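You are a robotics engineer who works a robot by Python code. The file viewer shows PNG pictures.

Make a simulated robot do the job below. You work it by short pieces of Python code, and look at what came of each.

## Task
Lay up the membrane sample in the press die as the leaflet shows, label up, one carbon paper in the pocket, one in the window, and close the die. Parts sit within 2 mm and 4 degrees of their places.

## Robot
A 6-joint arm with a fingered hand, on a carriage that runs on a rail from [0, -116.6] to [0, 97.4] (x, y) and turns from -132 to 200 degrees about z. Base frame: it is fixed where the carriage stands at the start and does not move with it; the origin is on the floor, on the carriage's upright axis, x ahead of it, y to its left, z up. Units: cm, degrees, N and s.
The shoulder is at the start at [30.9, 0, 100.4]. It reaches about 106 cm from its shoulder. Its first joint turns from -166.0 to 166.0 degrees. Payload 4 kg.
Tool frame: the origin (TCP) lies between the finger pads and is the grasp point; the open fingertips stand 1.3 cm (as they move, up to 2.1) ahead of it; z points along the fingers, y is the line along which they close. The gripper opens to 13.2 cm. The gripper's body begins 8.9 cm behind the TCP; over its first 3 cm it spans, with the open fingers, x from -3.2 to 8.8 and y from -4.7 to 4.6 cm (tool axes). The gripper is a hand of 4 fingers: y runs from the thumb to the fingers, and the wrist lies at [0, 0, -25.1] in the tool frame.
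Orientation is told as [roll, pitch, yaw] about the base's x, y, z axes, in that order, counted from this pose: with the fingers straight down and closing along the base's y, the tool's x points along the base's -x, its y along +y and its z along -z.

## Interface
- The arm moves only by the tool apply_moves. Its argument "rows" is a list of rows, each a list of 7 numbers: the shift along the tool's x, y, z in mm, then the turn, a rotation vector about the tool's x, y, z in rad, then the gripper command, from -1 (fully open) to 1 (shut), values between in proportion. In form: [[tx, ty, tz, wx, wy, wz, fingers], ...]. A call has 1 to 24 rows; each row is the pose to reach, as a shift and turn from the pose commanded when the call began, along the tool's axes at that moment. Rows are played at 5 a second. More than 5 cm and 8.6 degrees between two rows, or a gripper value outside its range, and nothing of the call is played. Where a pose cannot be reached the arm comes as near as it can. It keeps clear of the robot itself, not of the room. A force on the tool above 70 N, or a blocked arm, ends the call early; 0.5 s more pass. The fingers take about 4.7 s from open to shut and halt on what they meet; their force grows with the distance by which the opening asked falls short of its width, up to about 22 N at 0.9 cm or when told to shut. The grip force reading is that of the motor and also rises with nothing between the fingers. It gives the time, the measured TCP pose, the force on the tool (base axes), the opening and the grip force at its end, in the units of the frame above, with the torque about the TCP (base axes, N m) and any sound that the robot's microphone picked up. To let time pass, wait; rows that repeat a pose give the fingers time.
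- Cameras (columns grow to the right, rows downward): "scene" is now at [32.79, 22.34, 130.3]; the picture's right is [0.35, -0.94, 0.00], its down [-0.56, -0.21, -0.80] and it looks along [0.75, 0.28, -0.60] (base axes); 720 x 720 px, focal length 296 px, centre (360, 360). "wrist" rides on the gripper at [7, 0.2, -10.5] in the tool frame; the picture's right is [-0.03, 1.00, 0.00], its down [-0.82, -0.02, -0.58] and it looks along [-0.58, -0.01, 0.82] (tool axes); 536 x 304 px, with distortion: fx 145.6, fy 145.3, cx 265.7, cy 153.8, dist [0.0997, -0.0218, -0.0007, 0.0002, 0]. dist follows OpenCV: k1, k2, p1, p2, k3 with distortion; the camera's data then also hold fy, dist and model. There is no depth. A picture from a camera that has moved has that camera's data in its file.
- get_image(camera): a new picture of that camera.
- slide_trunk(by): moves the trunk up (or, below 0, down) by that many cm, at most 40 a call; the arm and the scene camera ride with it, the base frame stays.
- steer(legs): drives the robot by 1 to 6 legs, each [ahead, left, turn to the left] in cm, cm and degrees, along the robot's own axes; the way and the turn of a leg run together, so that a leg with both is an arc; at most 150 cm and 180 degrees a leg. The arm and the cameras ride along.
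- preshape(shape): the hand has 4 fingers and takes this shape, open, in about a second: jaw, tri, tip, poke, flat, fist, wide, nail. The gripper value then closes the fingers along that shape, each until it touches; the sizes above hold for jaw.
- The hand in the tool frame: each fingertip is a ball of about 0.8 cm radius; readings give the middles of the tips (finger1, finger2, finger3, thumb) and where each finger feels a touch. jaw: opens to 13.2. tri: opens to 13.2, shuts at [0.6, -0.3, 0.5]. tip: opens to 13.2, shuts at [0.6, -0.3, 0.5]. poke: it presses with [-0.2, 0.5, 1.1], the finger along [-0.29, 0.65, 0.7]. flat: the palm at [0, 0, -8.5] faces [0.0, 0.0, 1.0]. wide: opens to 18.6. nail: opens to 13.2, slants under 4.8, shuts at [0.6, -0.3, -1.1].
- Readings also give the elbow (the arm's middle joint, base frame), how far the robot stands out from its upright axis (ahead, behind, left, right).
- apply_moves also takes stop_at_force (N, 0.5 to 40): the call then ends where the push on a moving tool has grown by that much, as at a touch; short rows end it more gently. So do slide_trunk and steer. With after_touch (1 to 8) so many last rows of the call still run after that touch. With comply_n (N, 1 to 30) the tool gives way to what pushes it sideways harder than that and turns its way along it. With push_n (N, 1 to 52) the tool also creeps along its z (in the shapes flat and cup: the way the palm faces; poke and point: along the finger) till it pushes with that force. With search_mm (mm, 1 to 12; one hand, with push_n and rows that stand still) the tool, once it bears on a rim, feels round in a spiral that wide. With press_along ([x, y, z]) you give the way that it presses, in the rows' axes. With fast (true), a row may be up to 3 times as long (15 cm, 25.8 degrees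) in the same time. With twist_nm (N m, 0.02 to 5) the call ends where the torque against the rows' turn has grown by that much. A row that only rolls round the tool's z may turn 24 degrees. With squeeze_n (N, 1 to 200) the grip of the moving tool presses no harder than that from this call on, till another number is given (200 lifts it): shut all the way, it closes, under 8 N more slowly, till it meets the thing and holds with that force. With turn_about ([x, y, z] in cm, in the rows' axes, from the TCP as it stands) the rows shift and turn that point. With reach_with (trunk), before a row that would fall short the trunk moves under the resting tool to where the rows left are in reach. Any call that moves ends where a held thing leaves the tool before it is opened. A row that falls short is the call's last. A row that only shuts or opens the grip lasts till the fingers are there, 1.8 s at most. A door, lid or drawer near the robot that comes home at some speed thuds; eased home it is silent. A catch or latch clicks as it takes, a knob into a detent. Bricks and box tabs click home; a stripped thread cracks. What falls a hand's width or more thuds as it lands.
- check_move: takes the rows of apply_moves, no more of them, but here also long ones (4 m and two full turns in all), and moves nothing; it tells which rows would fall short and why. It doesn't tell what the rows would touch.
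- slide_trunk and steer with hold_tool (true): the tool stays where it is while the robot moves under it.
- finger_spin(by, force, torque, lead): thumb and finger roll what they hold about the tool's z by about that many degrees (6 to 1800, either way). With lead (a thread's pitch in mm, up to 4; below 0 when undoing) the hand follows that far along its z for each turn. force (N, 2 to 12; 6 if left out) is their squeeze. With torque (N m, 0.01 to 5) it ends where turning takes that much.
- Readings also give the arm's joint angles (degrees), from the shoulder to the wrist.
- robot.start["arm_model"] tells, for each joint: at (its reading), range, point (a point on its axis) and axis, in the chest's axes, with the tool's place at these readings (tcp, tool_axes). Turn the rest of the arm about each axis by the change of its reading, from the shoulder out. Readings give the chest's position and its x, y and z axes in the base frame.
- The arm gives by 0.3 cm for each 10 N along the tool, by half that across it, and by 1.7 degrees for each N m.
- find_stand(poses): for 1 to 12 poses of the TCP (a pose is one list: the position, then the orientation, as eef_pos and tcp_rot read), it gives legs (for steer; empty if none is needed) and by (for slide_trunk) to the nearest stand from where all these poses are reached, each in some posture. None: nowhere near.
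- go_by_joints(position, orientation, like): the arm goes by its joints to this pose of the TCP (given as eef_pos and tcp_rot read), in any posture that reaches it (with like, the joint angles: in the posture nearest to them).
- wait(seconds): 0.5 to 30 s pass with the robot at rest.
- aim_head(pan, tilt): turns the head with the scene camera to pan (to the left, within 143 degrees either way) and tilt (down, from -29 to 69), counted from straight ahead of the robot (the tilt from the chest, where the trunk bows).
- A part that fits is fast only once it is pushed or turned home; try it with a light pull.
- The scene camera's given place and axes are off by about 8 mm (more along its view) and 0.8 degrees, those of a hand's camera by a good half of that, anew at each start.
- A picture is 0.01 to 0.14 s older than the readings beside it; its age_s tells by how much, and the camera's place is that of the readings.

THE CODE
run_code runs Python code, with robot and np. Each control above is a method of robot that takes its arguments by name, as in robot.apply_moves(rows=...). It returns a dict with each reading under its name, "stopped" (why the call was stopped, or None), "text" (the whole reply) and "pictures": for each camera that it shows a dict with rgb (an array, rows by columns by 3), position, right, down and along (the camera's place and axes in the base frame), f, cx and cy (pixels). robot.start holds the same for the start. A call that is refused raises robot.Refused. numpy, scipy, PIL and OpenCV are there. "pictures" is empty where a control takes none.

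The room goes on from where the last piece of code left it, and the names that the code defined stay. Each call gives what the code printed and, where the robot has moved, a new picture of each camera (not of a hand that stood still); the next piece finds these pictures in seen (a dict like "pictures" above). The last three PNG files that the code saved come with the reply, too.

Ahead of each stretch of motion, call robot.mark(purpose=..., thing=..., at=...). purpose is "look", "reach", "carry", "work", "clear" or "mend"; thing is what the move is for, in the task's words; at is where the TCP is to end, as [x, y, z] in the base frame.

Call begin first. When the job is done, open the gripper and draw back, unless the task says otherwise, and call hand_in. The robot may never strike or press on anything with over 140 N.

Request:
begin()

```text
The code runs in /workdir/runs/start0.
t: 0.0
eef_pos: [59.22, 3.34, 116.6]
tcp_rot: [0.0, -0.1, 0.1]
contact_force: [0.0, 0.0, 0.1]
torque: [0.01, -0.01, 0.01]
opening: 13.19
gripper_force: 0.0
shape: jaw
fingertips: [[1.83, 7.31, 0.54], [-1.85, 7.39, 0.56], [-1.81, -7.38, 0.49], [1.82, -7.38, 0.48]]
joint angles: [-6.8, -18.1, 0.0, 114.5, 0.0, 83.6, -83.2]
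elbow: [21.62, -1.29, 142.0]
trunk travel left (down, up): [-31.8, 31.0]
robot x, y, heading: [0.29, -0.16, -0.2]
stands out: [63.4, 30.0, 120.4, 139.6]
chest position: [30.9, 0.12, 100.45]
chest axes: [[1.0, 0.0, 0.0], [0.0, 1.0, 0.0], [0.0, 0.0, 1.0]]
head pan, tilt: [20.5, 37.0]
at 0 s; pictures: scene, wrist
```

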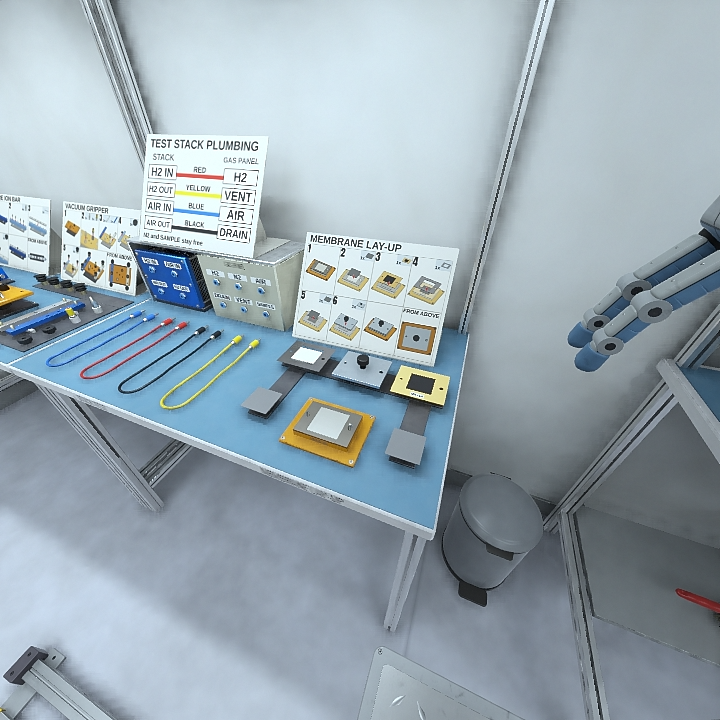

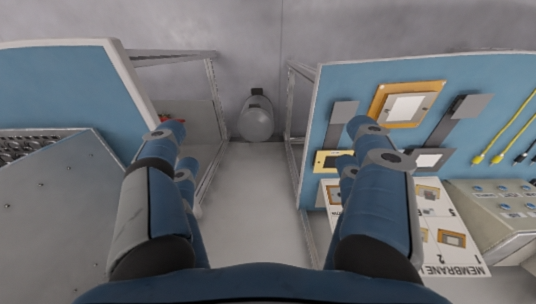

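```python
from PIL import Image
import cv2
print(robot.start.keys())
p=robot.start['pictures']
for k,v in p.items():
    print(k,{a:b for a,b in v.items() if a!='rgb'})
def crop(img,box,s,name):
    im=Image.fromarray(img).crop(box)
    im=im.resize((int(im.width*s),int(im.height*s)),Image.LANCZOS); im.save(name)
sc=p['scene']['rgb']
crop(sc,(285,225,470,375),6,'a.png')
crop(sc,(230,330,470,480),5,'b.png')
crop(p['wrist']['rgb'],(300,60,536,280),4.5,'c.png')
print(robot.start['arm_model'])
print([m for m in dir(robot) if not m.startswith('_')])
```

```text
dict_keys(['stopped', 'text', 't', 'eef_pos', 'tcp_rot', 'contact_force', 'torque', 'opening', 'gripper_force', 'shape', 'fingertips', 'joint angles', 'elbow', 'trunk travel left (down, up)', 'robot x, y, heading', 'stands out', 'chest position', 'chest axes', 'head pan, tilt', 'pictures', 'arm_model'])
scene {'position': array([ 32.79,  22.34, 130.3 ]), 'right': array([ 0.3508, -0.9365,  0.    ]), 'down': array([-0.5631, -0.2109, -0.799 ]), 'along': array([ 0.7483,  0.2803, -0.6013]), 'f': 296.0, 'cx': 360.0, 'cy': 360.0, 'age_s': 0.02}
wrist {'position': array([ 52.06,   3.52, 127.  ]), 'right': array([0.0233, 0.9997, 0.0015]), 'down': array([ 0.8166, -0.02  ,  0.5768]), 'along': array([ 0.5766, -0.0122, -0.8169]), 'f': 145.6, 'cx': 265.7, 'cy': 153.8, 'fy': 145.3, 'dist': array([ 0.0997, -0.0218, -0.0007,  0.0002,  0.    ]), 'model': 'radial', 'age_s': 0.03}
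{'at': [-6.81, -18.07, 0.0, 114.49, -0.01, 83.59, -83.19], 'range': [[-164.0, 164.0], [-84.0, 118.0], [0.0, 0.0], [2.0, 147.0], [-164.0, 164.0], [-115.0, 115.0], [-172.0, 172.0]], 'point': [[0.0, 0.0, -16.25], [0.0, 0.0, 0.0], [-3.92, -0.47, 12.09], [-9.28, -1.11, 41.55], [3.03, 0.36, 44.19], [28.26, 3.37, 41.33], [28.26, 3.37, 34.33]], 'axis': [[0.0, 0.0, -1.0], [-0.1185, 0.993, 0.0], [0.0, 0.0, 0.0], [-0.1185, 0.993, 0.0], [0.9867, 0.1178, -0.1117], [-0.1185, 0.993, -0.0001], [-0.0001, -0.0001, -1.0]], 'slides': [False, False, False, False, False, False, False], 'tcp': [28.26, 3.37, 16.19], 'tool_axes': [[-1.0, 0.0, 0.0001], [0.0, 1.0, -0.0001], [-0.0001, -0.0001, -1.0]]}
['Refused', 'start']
at 0 s; pictures: a.png, b.png, c.png
```

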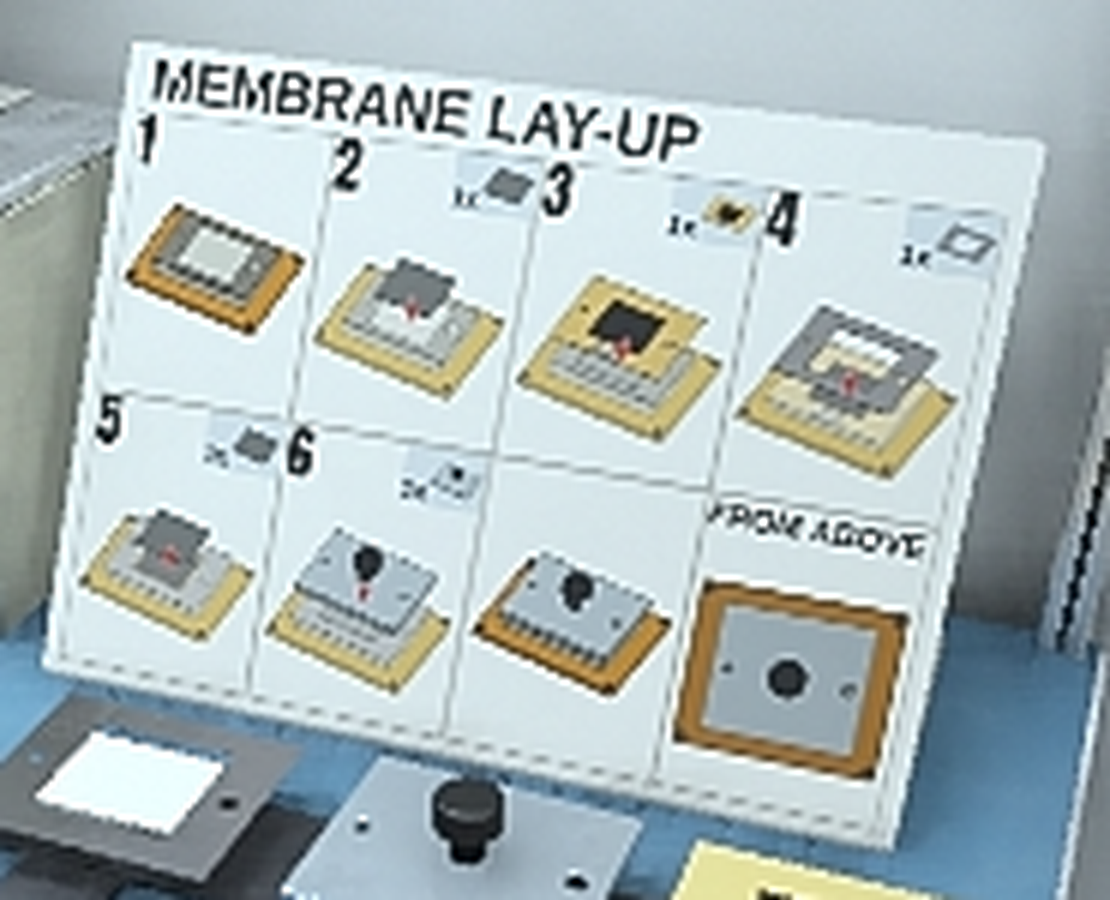

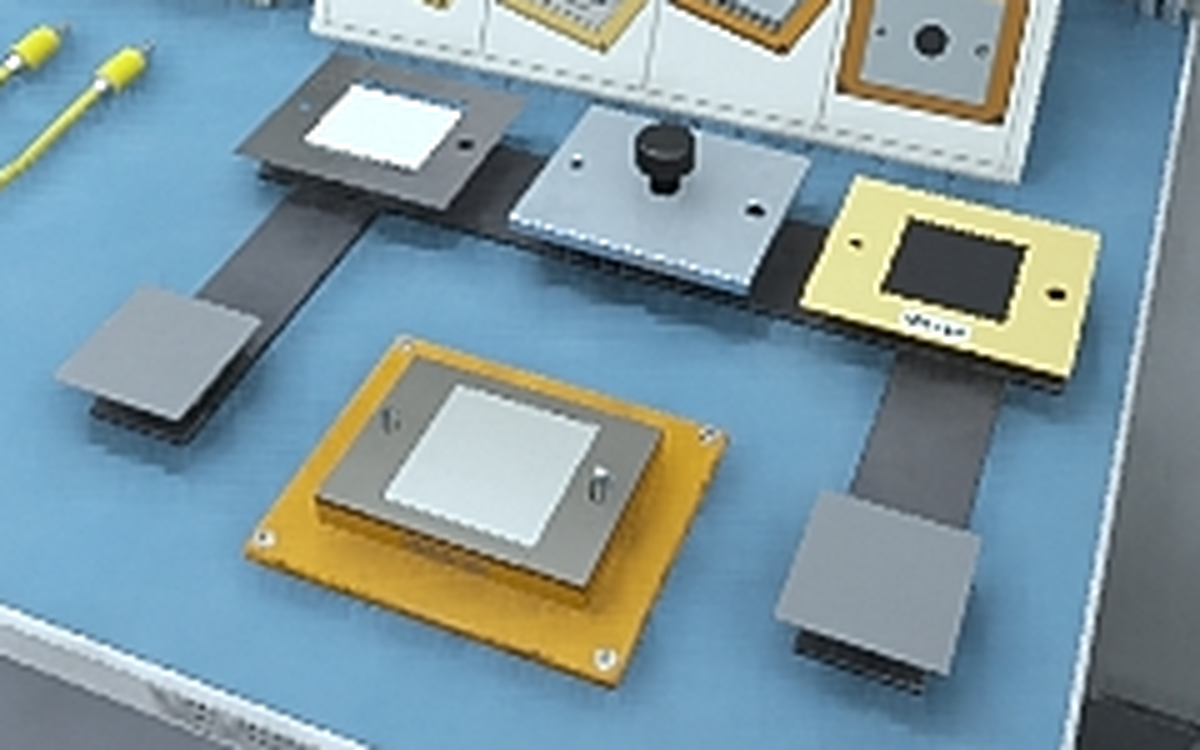

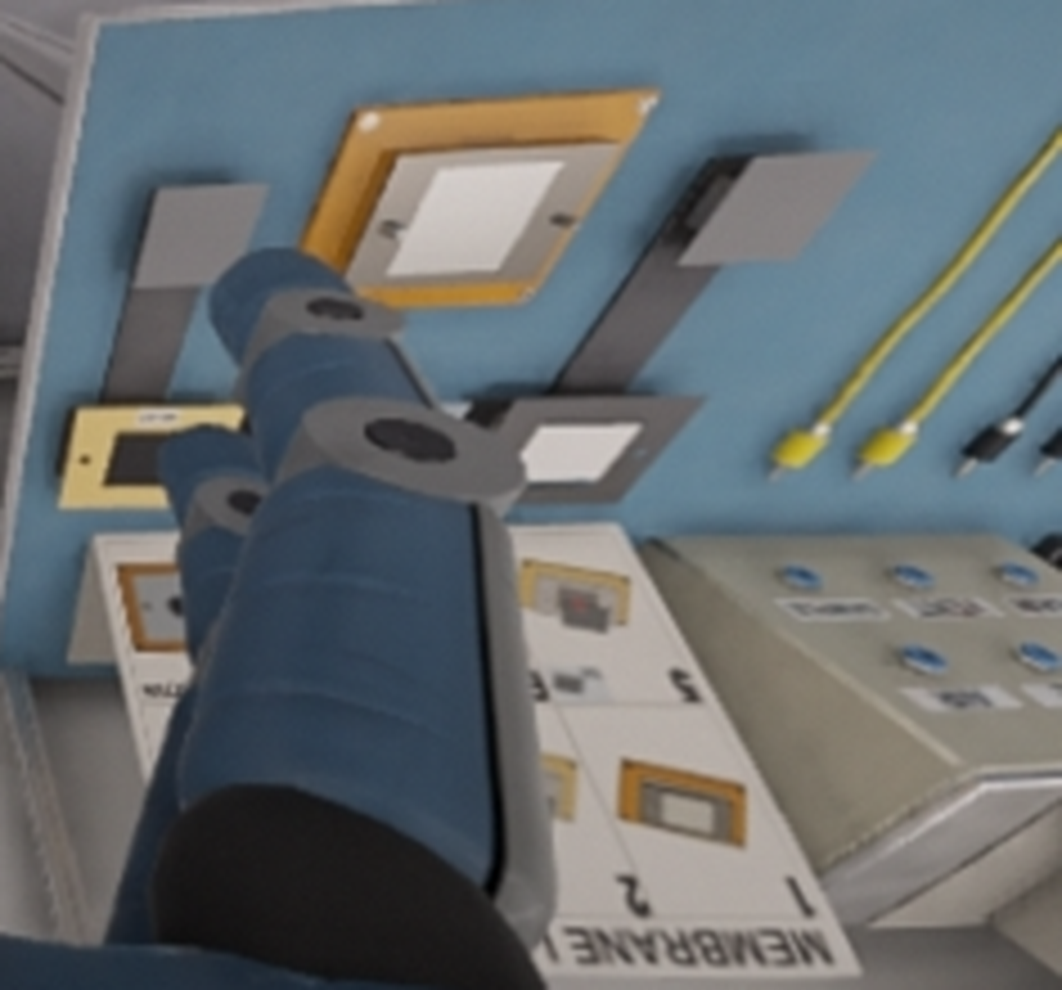

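```python
from scipy.spatial.transform import Rotation as Ro
from scipy.optimize import least_squares
def ray(c,u,v):
    if 'dist' in c:
        K=np.array([[c['f'],0,c['cx']],[0,c['fy'],c['cy']],[0,0,1]])
        x,y=cv2.undistortPointsIter(np.array([[[u,v]]],float),K,np.array(c['dist']),None,None,(3,100,1e-10))[0,0]
    else:
        x,y=(u-c['cx'])/c['f'],(v-c['cy'])/c['f']
    d=np.array(c['right'])*x+np.array(c['down'])*y+np.array(c['along'])
    return np.array(c['position'],float),d/np.linalg.norm(d)
def proj(c,P):
    P=np.atleast_2d(P)-np.array(c['position'])
    z=P@np.array(c['along']);x=P@np.array(c['right'])/z;y=P@np.array(c['down'])/z
    if 'dist' in c:
        k1,k2,p1,p2,k3=c['dist'];r2=x*x+y*y;g=1+k1*r2+k2*r2**2+k3*r2**3
        x,y=x*g+2*p1*x*y+p2*(r2+2*x*x),y*g+p1*(r2+2*y*y)+2*p2*x*y
    return np.stack([c['f']*x+c['cx'],c.get('fy',c['f'])*y+c['cy']],1)
def onz(c,u,v,z):
    o,d=ray(c,u,v);return o+d*(z-o[2])/d[2]
def tri(obs):
    A=np.zeros((3,3));b=np.zeros(3);R=[]
    for c,u,v in obs:
        o,d=ray(c,u,v);M=np.eye(3)-np.outer(d,d);A+=M;b+=M@o;R.append((o,M))
    P=np.linalg.solve(A,b)
    return P,[np.linalg.norm(M@(P-o)) for o,M in R]
S0=p['scene'];W0=p['wrist']
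def sb(x,y):return (S0,230+x/5-.5,330+y/5-.5)
def wb(x,y):return (W0,300+x/4.5-.5,60+y/4.5-.5)
np.set_printoptions(precision=2,suppress=True)
for n,a,b in [('screw near right',(605,659),(370,121)),('screw near left',(264,538),(648,101)),('pocket NR',(533,546),(440,167)),('pocket NL',(384,495),(565,162)),('pocket FR',(600,427),(386,276)),('pocket FL',(458,384),(499,269)),
 ('cpR NR',(948,675),(160,187)),('cpR NL',(776,617),(269,184)),('cpR FR',(981,537),(132,288)),
 ('cpL NL',(55,377),(877,151)),('cpL NR',(180,420),(755,156)),('cpL FR',(263,320),(679,265)),('cpL FL',(146,286),(797,260)),
 ('mem NR',(1069,378),(76,408)),('mem FR',(1101,234),(58,508)),('fr NL',(234,152),(706,396)),('fr FL',(335,55),(621,501))]:
    print(n,*tri([sb(*a),wb(*b)]))
```

```text
screw near right [62.33 35.15 82.24] [np.float64(0.38205914322223317), np.float64(0.3820591432222288)]
screw near left [62.06 49.41 83.04] [np.float64(0.4951734696944136), np.float64(0.49517346969440024)]
pocket NR [64.77 39.06 84.05] [np.float64(0.42863507001552864), np.float64(0.4286350700155223)]
pocket NL [64.73 45.43 84.44] [np.float64(0.3817481052350437), np.float64(0.38174810523504066)]
pocket FR [71.57 39.12 83.89] [np.float64(0.28718380231199214), np.float64(0.28718380231197355)]
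pocket FL [71.29 45.51 84.28] [np.float64(0.35800696430084733), np.float64(0.3580069643008412)]
cpR NR [65.04 23.12 83.85] [np.float64(0.3400020947360827), np.float64(0.34000209473606663)]
cpR NL [65.14 29.53 83.99] [np.float64(0.30834907773599163), np.float64(0.3083490777360058)]
cpR FR [71.92 23.2  83.37] [np.float64(0.28820150676020956), np.float64(0.28820150676022555)]
cpL NL [64.63 60.68 85.52] [np.float64(0.4472059548215405), np.float64(0.4472059548215293)]
cpL NR [64.73 54.71 85.16] [np.float64(0.4032718171677291), np.float64(0.4032718171677305)]
cpL FR [71.08 54.85 85.17] [np.float64(0.3045997125684505), np.float64(0.3045997125684462)]
cpL FL [70.74 60.6  85.71] [np.float64(0.24872275885445655), np.float64(0.24872275885447426)]
mem NR [82.05 21.22 83.23] [np.float64(0.2402870995243899), np.float64(0.2402870995243563)]
mem FR [92.26 21.21 83.62] [np.float64(0.0755218542934315), np.float64(0.07552185429346132)]
fr NL [80.89 62.74 85.35] [np.float64(0.3377341714796649), np.float64(0.33773417147970053)]
fr FL [89.99 62.22 85.89] [np.float64(0.1819920029902155), np.float64(0.18199200299023474)]
at 0 s; pictures: none, as the robot has not moved
```

```python
LOG=[]
def show(r,keys=('t','eef_pos','tcp_rot','contact_force','torque','opening','gripper_force','fingertips','stopped')):
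    print(r['text'])
def snap(name,r,n=6,cams=('scene','wrist')):
    out={'name':name,'r':{k:v for k,v in r.items() if k!='pictures'}}
    for c in cams:
        ims=[]
        for i in range(n):
            g=robot.get_image(camera=c);pc=g['pictures'][c];ims.append(pc['rgb'].astype(np.float32))
        pc=dict(pc);pc['avg']=np.mean(ims,0);pc['sd']=np.std(ims,0).mean();pc['rgb']=np.clip(pc['avg']+.5,0,255).astype(np.uint8);out[c]=pc
    V[name]=out;return out
V={}
snap('v0',robot.start)
robot.mark(purpose='reach',thing='carbon paper',at=[59.2,26.3,116.6])
r=robot.steer(legs=[[0,23,0]]);show(r)
r=robot.aim_head(pan=0,tilt=37);show(r)
v=snap('v1',r)
print({a:b for a,b in v['scene'].items() if a not in('rgb','avg')},v['wrist']['sd'])
crop(v['scene']['rgb'],(240,220,520,500),4,'a.png')
```

```text
t: 1.9
eef_pos: [59.1, 26.04, 116.48]
tcp_rot: [0.0, -0.1, 0.1]
contact_force: [0.0, 1.2, -0.4]
torque: [0.03, 0.0, 0.01]
opening: 13.19
gripper_force: 0.0
shape: jaw
fingertips: [[1.83, 7.31, 0.54], [-1.85, 7.39, 0.56], [-1.81, -7.38, 0.49], [1.82, -7.38, 0.48]]
joint angles: [-6.8, -18.1, 0.0, 114.5, 0.0, 83.6, -83.2]
elbow: [21.65, 21.65, 141.73]
trunk travel left (down, up): [-31.8, 31.0]
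robot x, y, heading: [-0.12, 22.91, 0.2]
stands out: [63.4, 30.0, 97.7, 162.3]
chest position: [30.75, 22.72, 100.36]
chest axes: [[1.0, 0.0001, 0.0], [-0.0001, 1.0, 0.0], [0.0, 0.0, 1.0]]
head pan, tilt: [20.5, 37.0]
t: 3.1
eef_pos: [59.12, 26.11, 116.55]
tcp_rot: [0.0, -0.1, 0.1]
contact_force: [0.5, -0.1, -0.4]
torque: [0.02, -0.01, 0.0]
opening: 13.19
gripper_force: 0.1
shape: jaw
fingertips: [[1.83, 7.31, 0.54], [-1.85, 7.39, 0.56], [-1.81, -7.38, 0.49], [1.82, -7.38, 0.48]]
joint angles: [-6.8, -18.1, 0.0, 114.5, 0.0, 83.6, -83.2]
elbow: [21.41, 21.97, 141.9]
trunk travel left (down, up): [-31.8, 31.0]
robot x, y, heading: [0.38, 22.73, -0.0]
stands out: [63.4, 30.0, 97.6, 162.4]
chest position: [30.9, 22.8, 100.35]
chest axes: [[1.0, 0.0001, 0.0], [-0.0001, 1.0, 0.0], [0.0, 0.0, 1.0]]
head pan, tilt: [0.0, 37.0]
{'position': array([ 33.39,  41.79, 130.3 ]), 'right': array([ 0., -1.,  0.]), 'down': array([-0.6, -0. , -0.8]), 'along': array([ 0.8,  0. , -0.6]), 'f': 296.0, 'cx': 360.0, 'cy': 360.0, 'age_s': 0.052, 'sd': np.float32(0.6970401)} 5.1540313
at 3 s; pictures: scene, wrist, a.png
```

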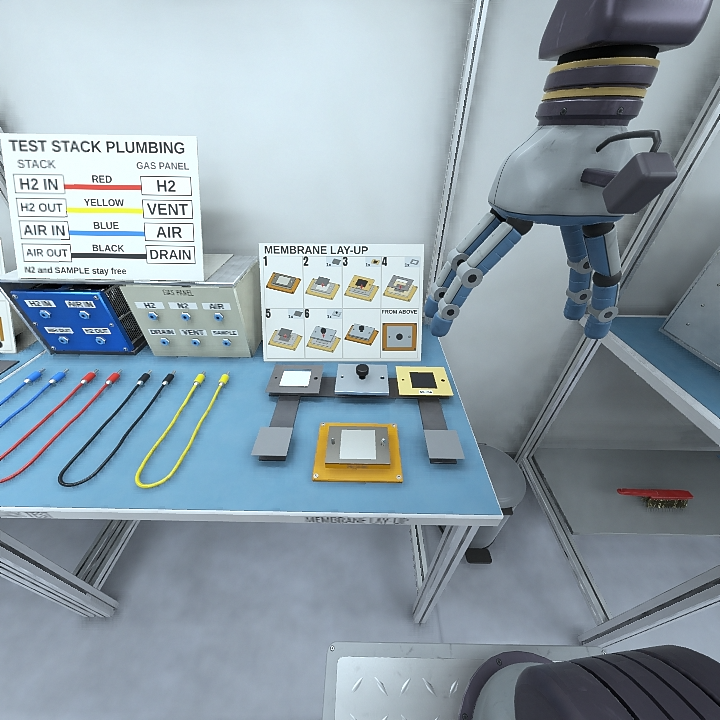

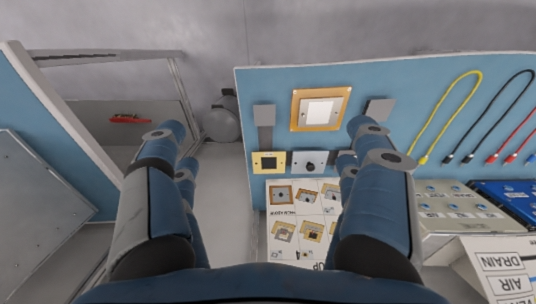

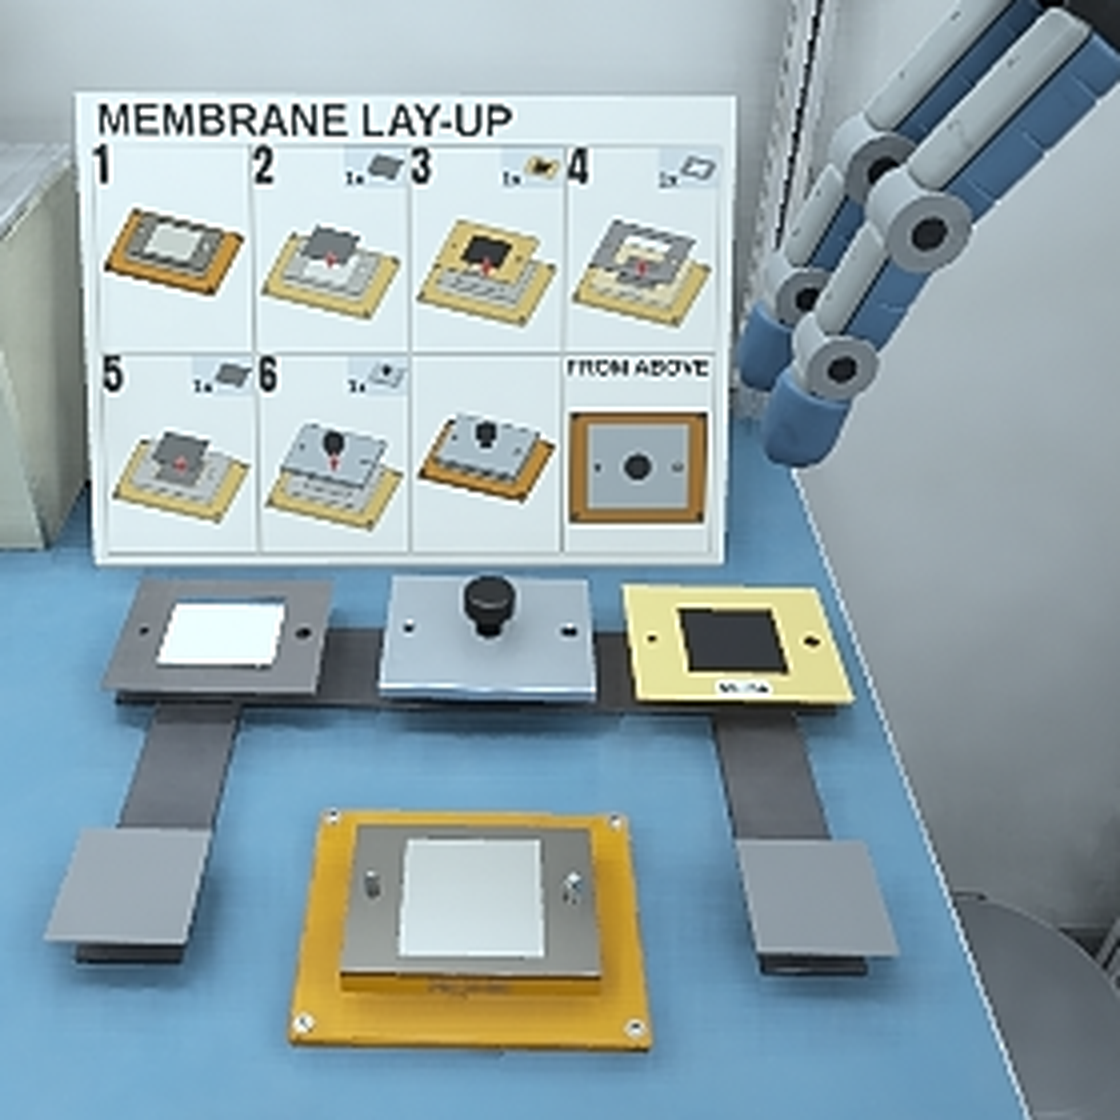

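```python
robot.mark(purpose='reach',thing='carbon paper',at=[59.1,26.1,97.6])
r=robot.slide_trunk(by=-19);show(r)
v=snap('v2',r,n=12)
for c in('scene','wrist'):print({a:b for a,b in v[c].items() if a not in('rgb','avg')})
crop(v['scene']['rgb'],(200,230,520,430),4.5,'a.png')
crop(v['wrist']['rgb'],(130,40,536,280),3.5,'b.png')
crop(v['scene']['rgb'],(250,130,450,290),6,'c.png')
```

```text
t: 5.8
eef_pos: [59.13, 26.17, 97.6]
tcp_rot: [0.0, -0.1, 0.1]
contact_force: [1.8, 0.6, -0.1]
torque: [0.02, -0.01, 0.01]
opening: 13.19
gripper_force: 0.0
shape: jaw
fingertips: [[1.83, 7.31, 0.54], [-1.85, 7.39, 0.56], [-1.81, -7.38, 0.49], [1.82, -7.38, 0.48]]
joint angles: [-6.9, -18.7, 0.0, 114.6, 0.0, 84.1, -83.1]
elbow: [21.49, 21.5, 122.7]
trunk travel left (down, up): [-12.8, 50.0]
robot x, y, heading: [0.38, 22.73, -0.0]
stands out: [63.4, 30.0, 97.6, 162.4]
chest position: [31.25, 22.74, 81.18]
chest axes: [[1.0, 0.0001, 0.0], [-0.0001, 1.0, 0.0], [0.0, 0.0, 1.0]]
head pan, tilt: [0.0, 37.0]
{'position': array([ 33.8 ,  41.79, 111.18]), 'right': array([ 0., -1.,  0.]), 'down': array([-0.6, -0. , -0.8]), 'along': array([ 0.8,  0. , -0.6]), 'f': 296.0, 'cx': 360.0, 'cy': 360.0, 'age_s': 0.036, 'sd': np.float32(0.75128794)}
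{'position': array([ 52.06,  26.27, 108.12]), 'right': array([ 0.03,  1.  , -0.  ]), 'down': array([ 0.82, -0.02,  0.58]), 'along': array([ 0.58, -0.02, -0.82]), 'f': 145.6, 'cx': 265.7, 'cy': 153.8, 'fy': 145.3, 'dist': array([ 0.1 , -0.02, -0.  ,  0.  ,  0.  ]), 'model': 'radial', 'age_s': 0.046, 'sd': np.float32(4.3660903)}
at 6 s; pictures: scene, wrist, a.png, b.png, c.png
```

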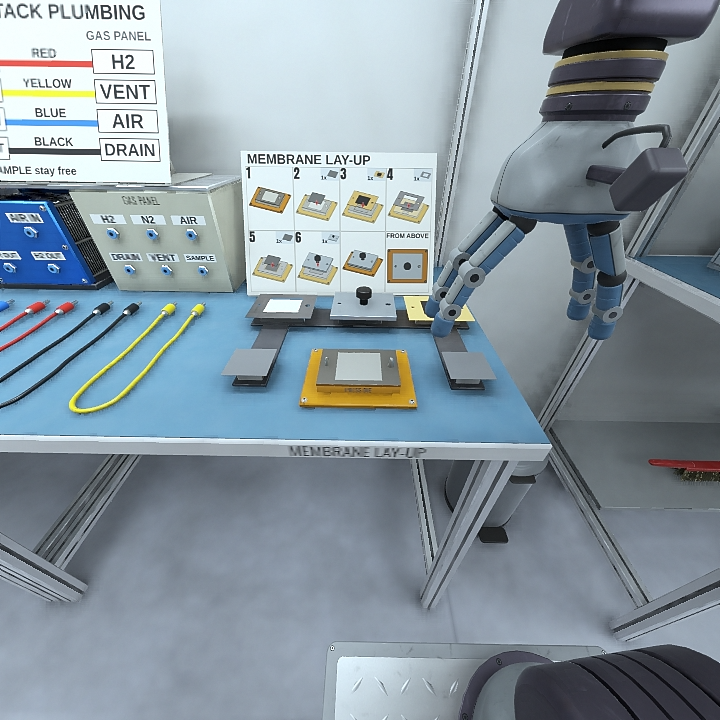

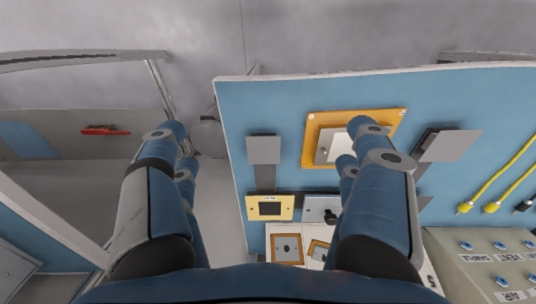

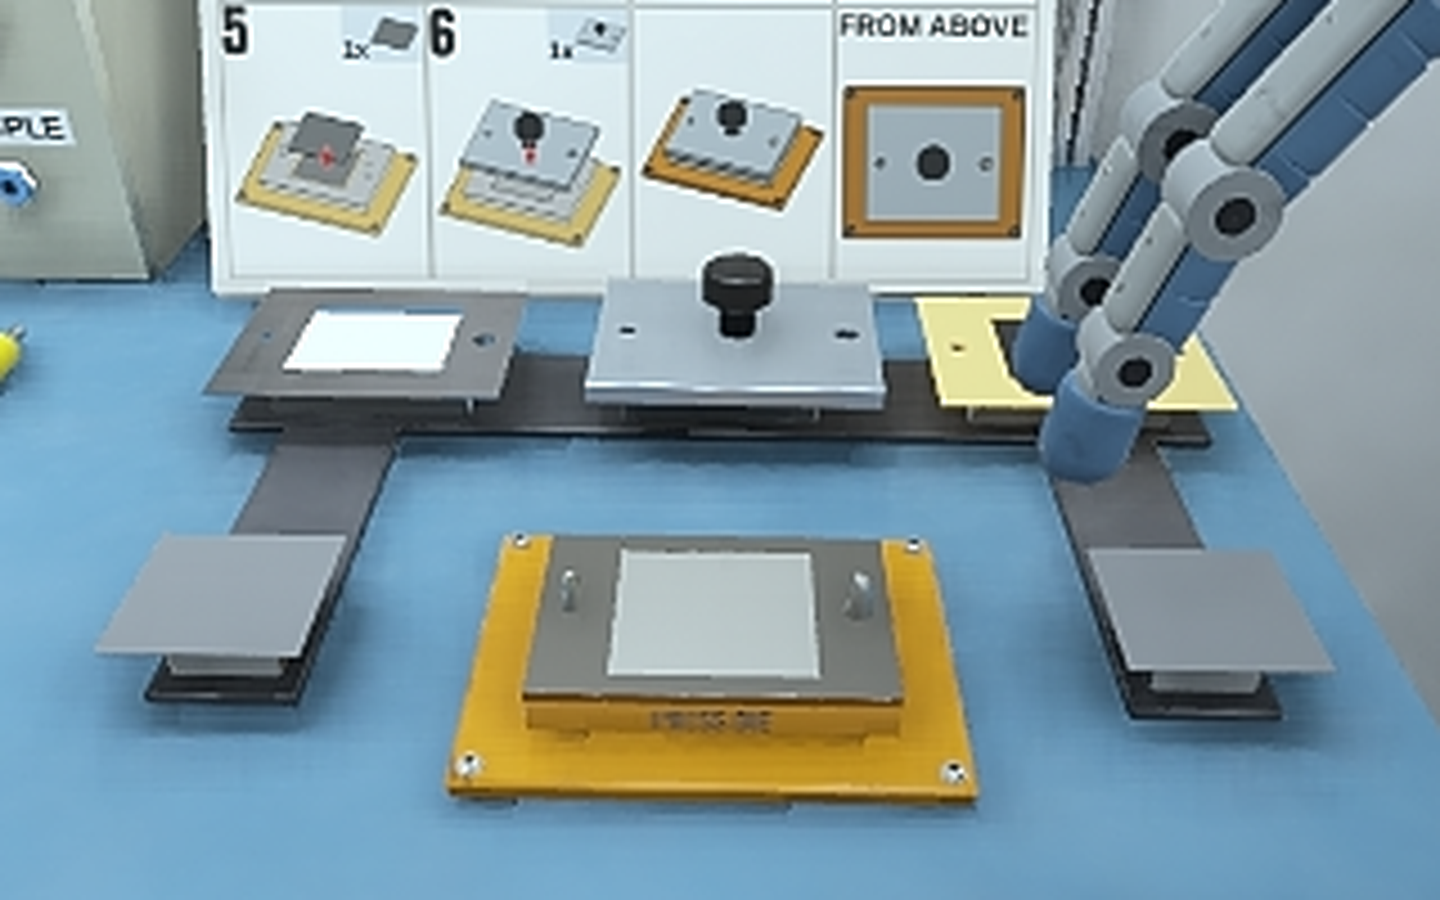

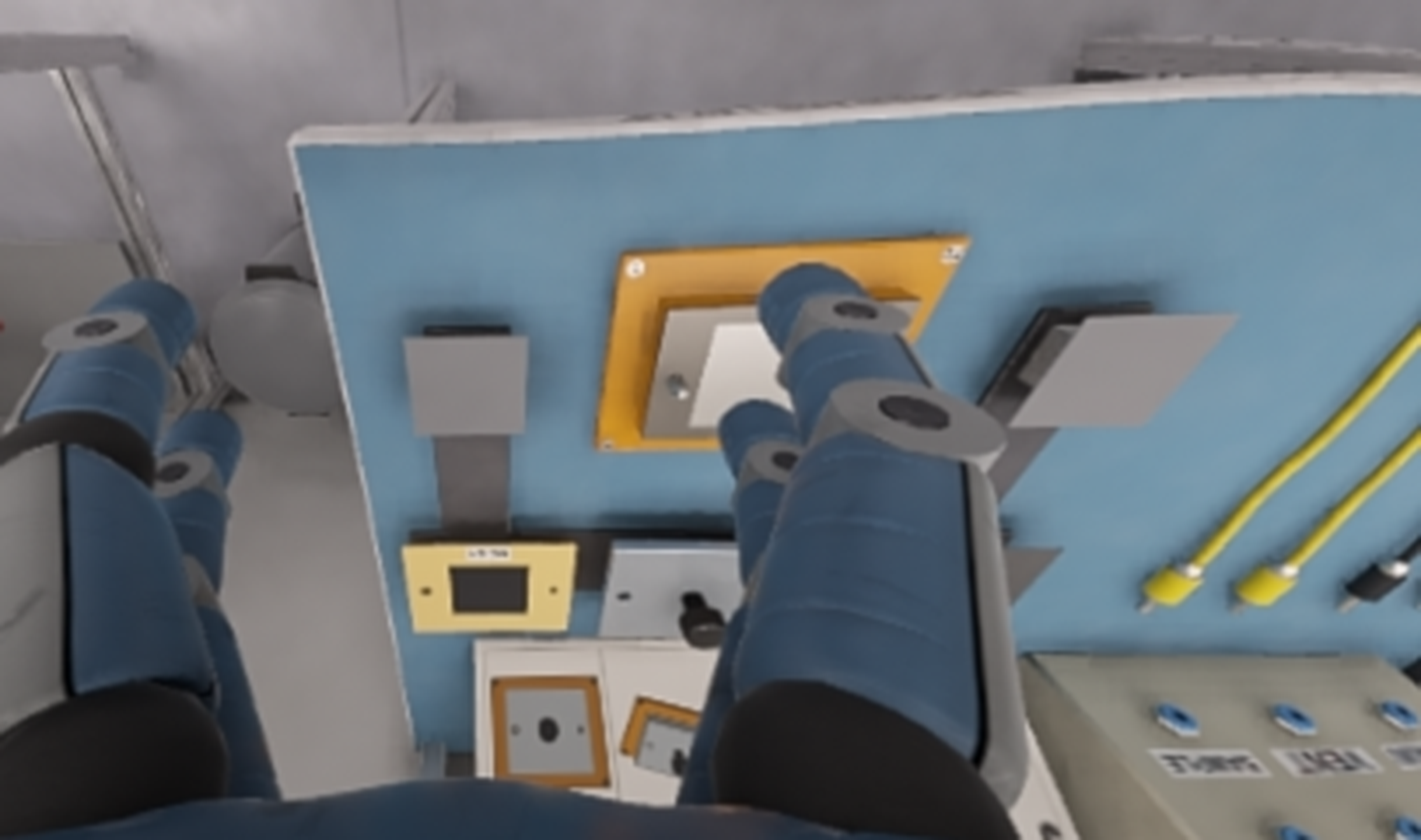

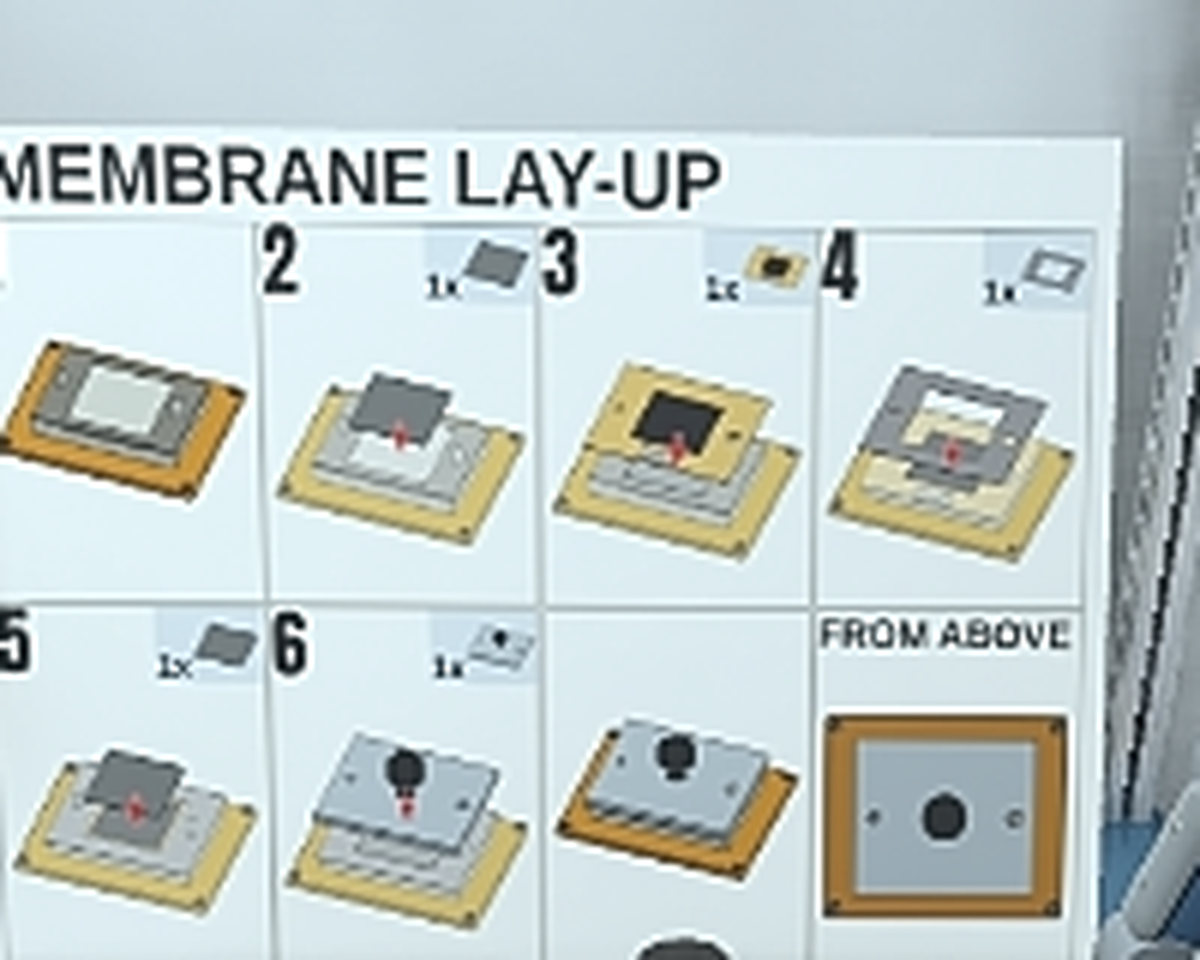

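```python
from scipy.ndimage import map_coordinates, gaussian_filter
# hand-picked corners for a first bundle fit (order NR,NL,FL,FR; N = near, R = -y)
def cv_(x0,y0,s,pts):return [None if q is None else (x0+q[0]/s-.5,y0+q[1]/s-.5) for q in pts]
C={}
C['v0','scene']={k:cv_(230,330,5,q) for k,q in dict(pocket=[(533,546),(384,495),(458,384),(600,427)],die=[(586,585),(315,497),(413,358),(663,430)],cpR=[(948,675),(776,617),(824,490),(981,537)],cpL=[(180,420),(55,377),(146,286),(263,320)],mem=[(1069,378),(800,302),(857,176),(1101,234)],fr=[(444,209),(234,152),(335,55),(529,98)]).items()}
C['v0','wrist']={k:cv_(300,60,4.5,q) for k,q in dict(pocket=[(440,167),(565,162),(499,269),(386,276)],cpR=[(160,187),(269,184),None,(132,288)],cpL=[(755,156),(877,151),(797,260),(679,265)],mem=[(76,408),None,None,(58,508)],fr=[None,(706,396),(621,501),None]).items()}
C['v1','scene']={k:cv_(240,220,4,q) for k,q in dict(pocket=[(545,956),(399,954),(405,839),(540,841)],die=[(602,974),(340,971),(356,825),(593,828)],cpR=[(901,955),(757,952),(733,839),(864,841)],cpL=[(186,944),(43,940),(81,828),(213,830)],mem=[(853,702),(636,700),(622,586),(817,589)],fr=[(318,693),(101,690),(142,579),(335,581)],top=[(595,692),(380,688),(392,576),(588,578)]).items()}
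C['v2','scene']={k:cv_(200,230,4.5,q) for k,q in dict(pocket=[(820,677),(609,674),(622,550),(808,553)],die=[(903,698),(523,694),(552,535),(882,540)],cpR=[(1336,672),(1127,668),(1086,548),(1268,551)],cpL=[(302,656),(94,652),(165,534),(347,536)],mem=[(1237,409),(938,405),(916,298),None],fr=[(502,398),(202,393),(270,289),(528,292)],top=[(885,394),(586,388),(607,279),(868,283)]).items()}
C['v2','wrist']={k:cv_(130,40,3.5,q) for k,q in dict(pocket=[(716,324),None,None,(690,427)],die=[(668,309),None,None,(642,438)],cpR=[(404,337),(528,336),(524,433),(414,435)],cpL=[(1088,315),(1239,314),(1142,425),(1009,427)],mem=[(402,545),(577,543),(568,630),(414,632)]).items()}
RECT=dict(pocket=[68,42,84,6.5,6.5,0],die=[68,42,84,8.5,11.8,0],cpR=[68,26,84,6.4,6.4,0],cpL=[68,58,84,6.4,6.4,0],mem=[86,27,84,9.5,11.8,0],fr=[86,57,84,9.5,11.8,0],top=[86,42,84.5,9.5,11.8,0])
def corners(q):
    x,y,z,a,b,t=q;t=np.radians(t);R=np.array([[np.cos(t),-np.sin(t)],[np.sin(t),np.cos(t)]])
    P=np.array([[-a,-b],[-a,b],[a,b],[a,-b]])/2@R.T+[x,y]
    return np.c_[P,np.full(4,z)]
CAL={'scene':np.zeros(6),'wrist':np.zeros(6)};PV={}
def fix(c,k,e=np.zeros(6)):
    M=np.array([c['right'],c['down'],c['along']]).T;U,_,Vt=np.linalg.svd(M);M=U@Vt
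    o=dict(c);o['position']=np.array(c['position'])+M@k[:3]+e[:3];M=M@Ro.from_rotvec(np.radians(k[3:6]+e[3:])).as_matrix()
    o['right'],o['down'],o['along']=M.T;return o
def cam(vn,cn):return fix(V[vn][cn],CAL[cn],PV.get((vn,cn),np.zeros(6)))
names=list(RECT)
def res(x):
    K={'scene':x[:6],'wrist':x[6:12]};Q=x[12:].reshape(-1,6);out=[x[:3]/.8,x[3:6]/.8,x[6:9]/.45,x[9:12]/.45]
    for (vn,cn),d in C.items():
        c=fix(V[vn][cn],K[cn])
        for k,q in d.items():
            uv=proj(c,corners(Q[names.index(k)]))
            for a,b in zip(uv,q):
                if b is not None:out.append((a-b)/.4)
    return np.concatenate(out)
s=least_squares(res,np.r_[np.zeros(12),np.array(list(RECT.values())).ravel()])
print(s.x[:6],s.x[6:12],np.sqrt(np.mean(s.fun**2)))
CAL={'scene':s.x[:6],'wrist':s.x[6:12]}
for k,q in zip(names,s.x[12:].reshape(-1,6)):RECT[k]=q.copy();print(k,q)
```

```text
[ 0.18  0.06 -0.42 -0.48  0.27 -0.65] [ 0.63  0.15  0.17  0.56 -0.68  0.18] 0.6771811510475223
pocket [67.79 41.64 84.14  6.53  6.54 -0.13]
die [67.7  41.63 84.16  8.24 11.62 -0.18]
cpR [67.74 25.64 84.53  6.39  6.38 -0.52]
cpL [67.92 57.58 84.57  6.32  6.31 -0.26]
mem [85.77 26.53 84.51 10.07 12.09 -0.62]
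fr [85.8  56.43 84.6   9.83 11.98  0.1 ]
top [85.53 40.86 85.29 10.16 11.97 -0.73]
at 6 s; pictures: none, as the robot has not moved
```

```python
R0=np.diag([-1.,1,-1])
def toolR(rot):return Ro.from_euler('xyz',rot,degrees=True).as_matrix()@R0
def tips(r):return np.array(r['eef_pos'])+np.array(r['fingertips'])@toolR(r['tcp_rot']).T
def sil(c,P,rad=.8,n=60):
    d=P-c['position'];L=np.linalg.norm(d);d/=L;a=np.cross(d,[0.1,1,.2]);a/=np.linalg.norm(a);b=np.cross(d,a)
    t=np.linspace(0,2*np.pi,n)[:,None];return P-d*rad*rad/L+rad*np.sqrt(1-(rad/L)**2)*(a*np.cos(t)+b*np.sin(t))
def poly(P,n=12):return np.concatenate([np.linspace(P[i],P[(i+1)%len(P)],n) for i in range(len(P))])
def overlay(vn,cn,box,s,name,curves=(),tp=True,gain=1):
    c=cam(vn,cn);im=Image.fromarray(np.clip(c['avg']*gain,0,255).astype(np.uint8)).crop(box);im=np.array(im.resize((int(im.width*s),int(im.height*s)),Image.BICUBIC))
    cs=list(curves)+([sil(c,P) for P in tips(V[vn]['r'])] if tp else [])
    for P in cs:
        uv=(proj(c,P)+.5-box[:2])*s-.5
        cv2.polylines(im,[np.round(uv*16).astype(np.int32)],False,(255,0,0),1,cv2.LINE_AA,4)
    Image.fromarray(im).save(name)
cur=[poly(corners(q)) for q in RECT.values()]
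overlay('v2','wrist',(130,95,410,215),5.5,'a.png',cur,gain=1.4)
overlay('v1','scene',(400,230,640,350),6,'b.png',cur)
overlay('v0','wrist',(130,95,410,215),5.5,'c.png',cur,gain=1.4)
```

```text
at 6 s; pictures: a.png, b.png, c.png
```

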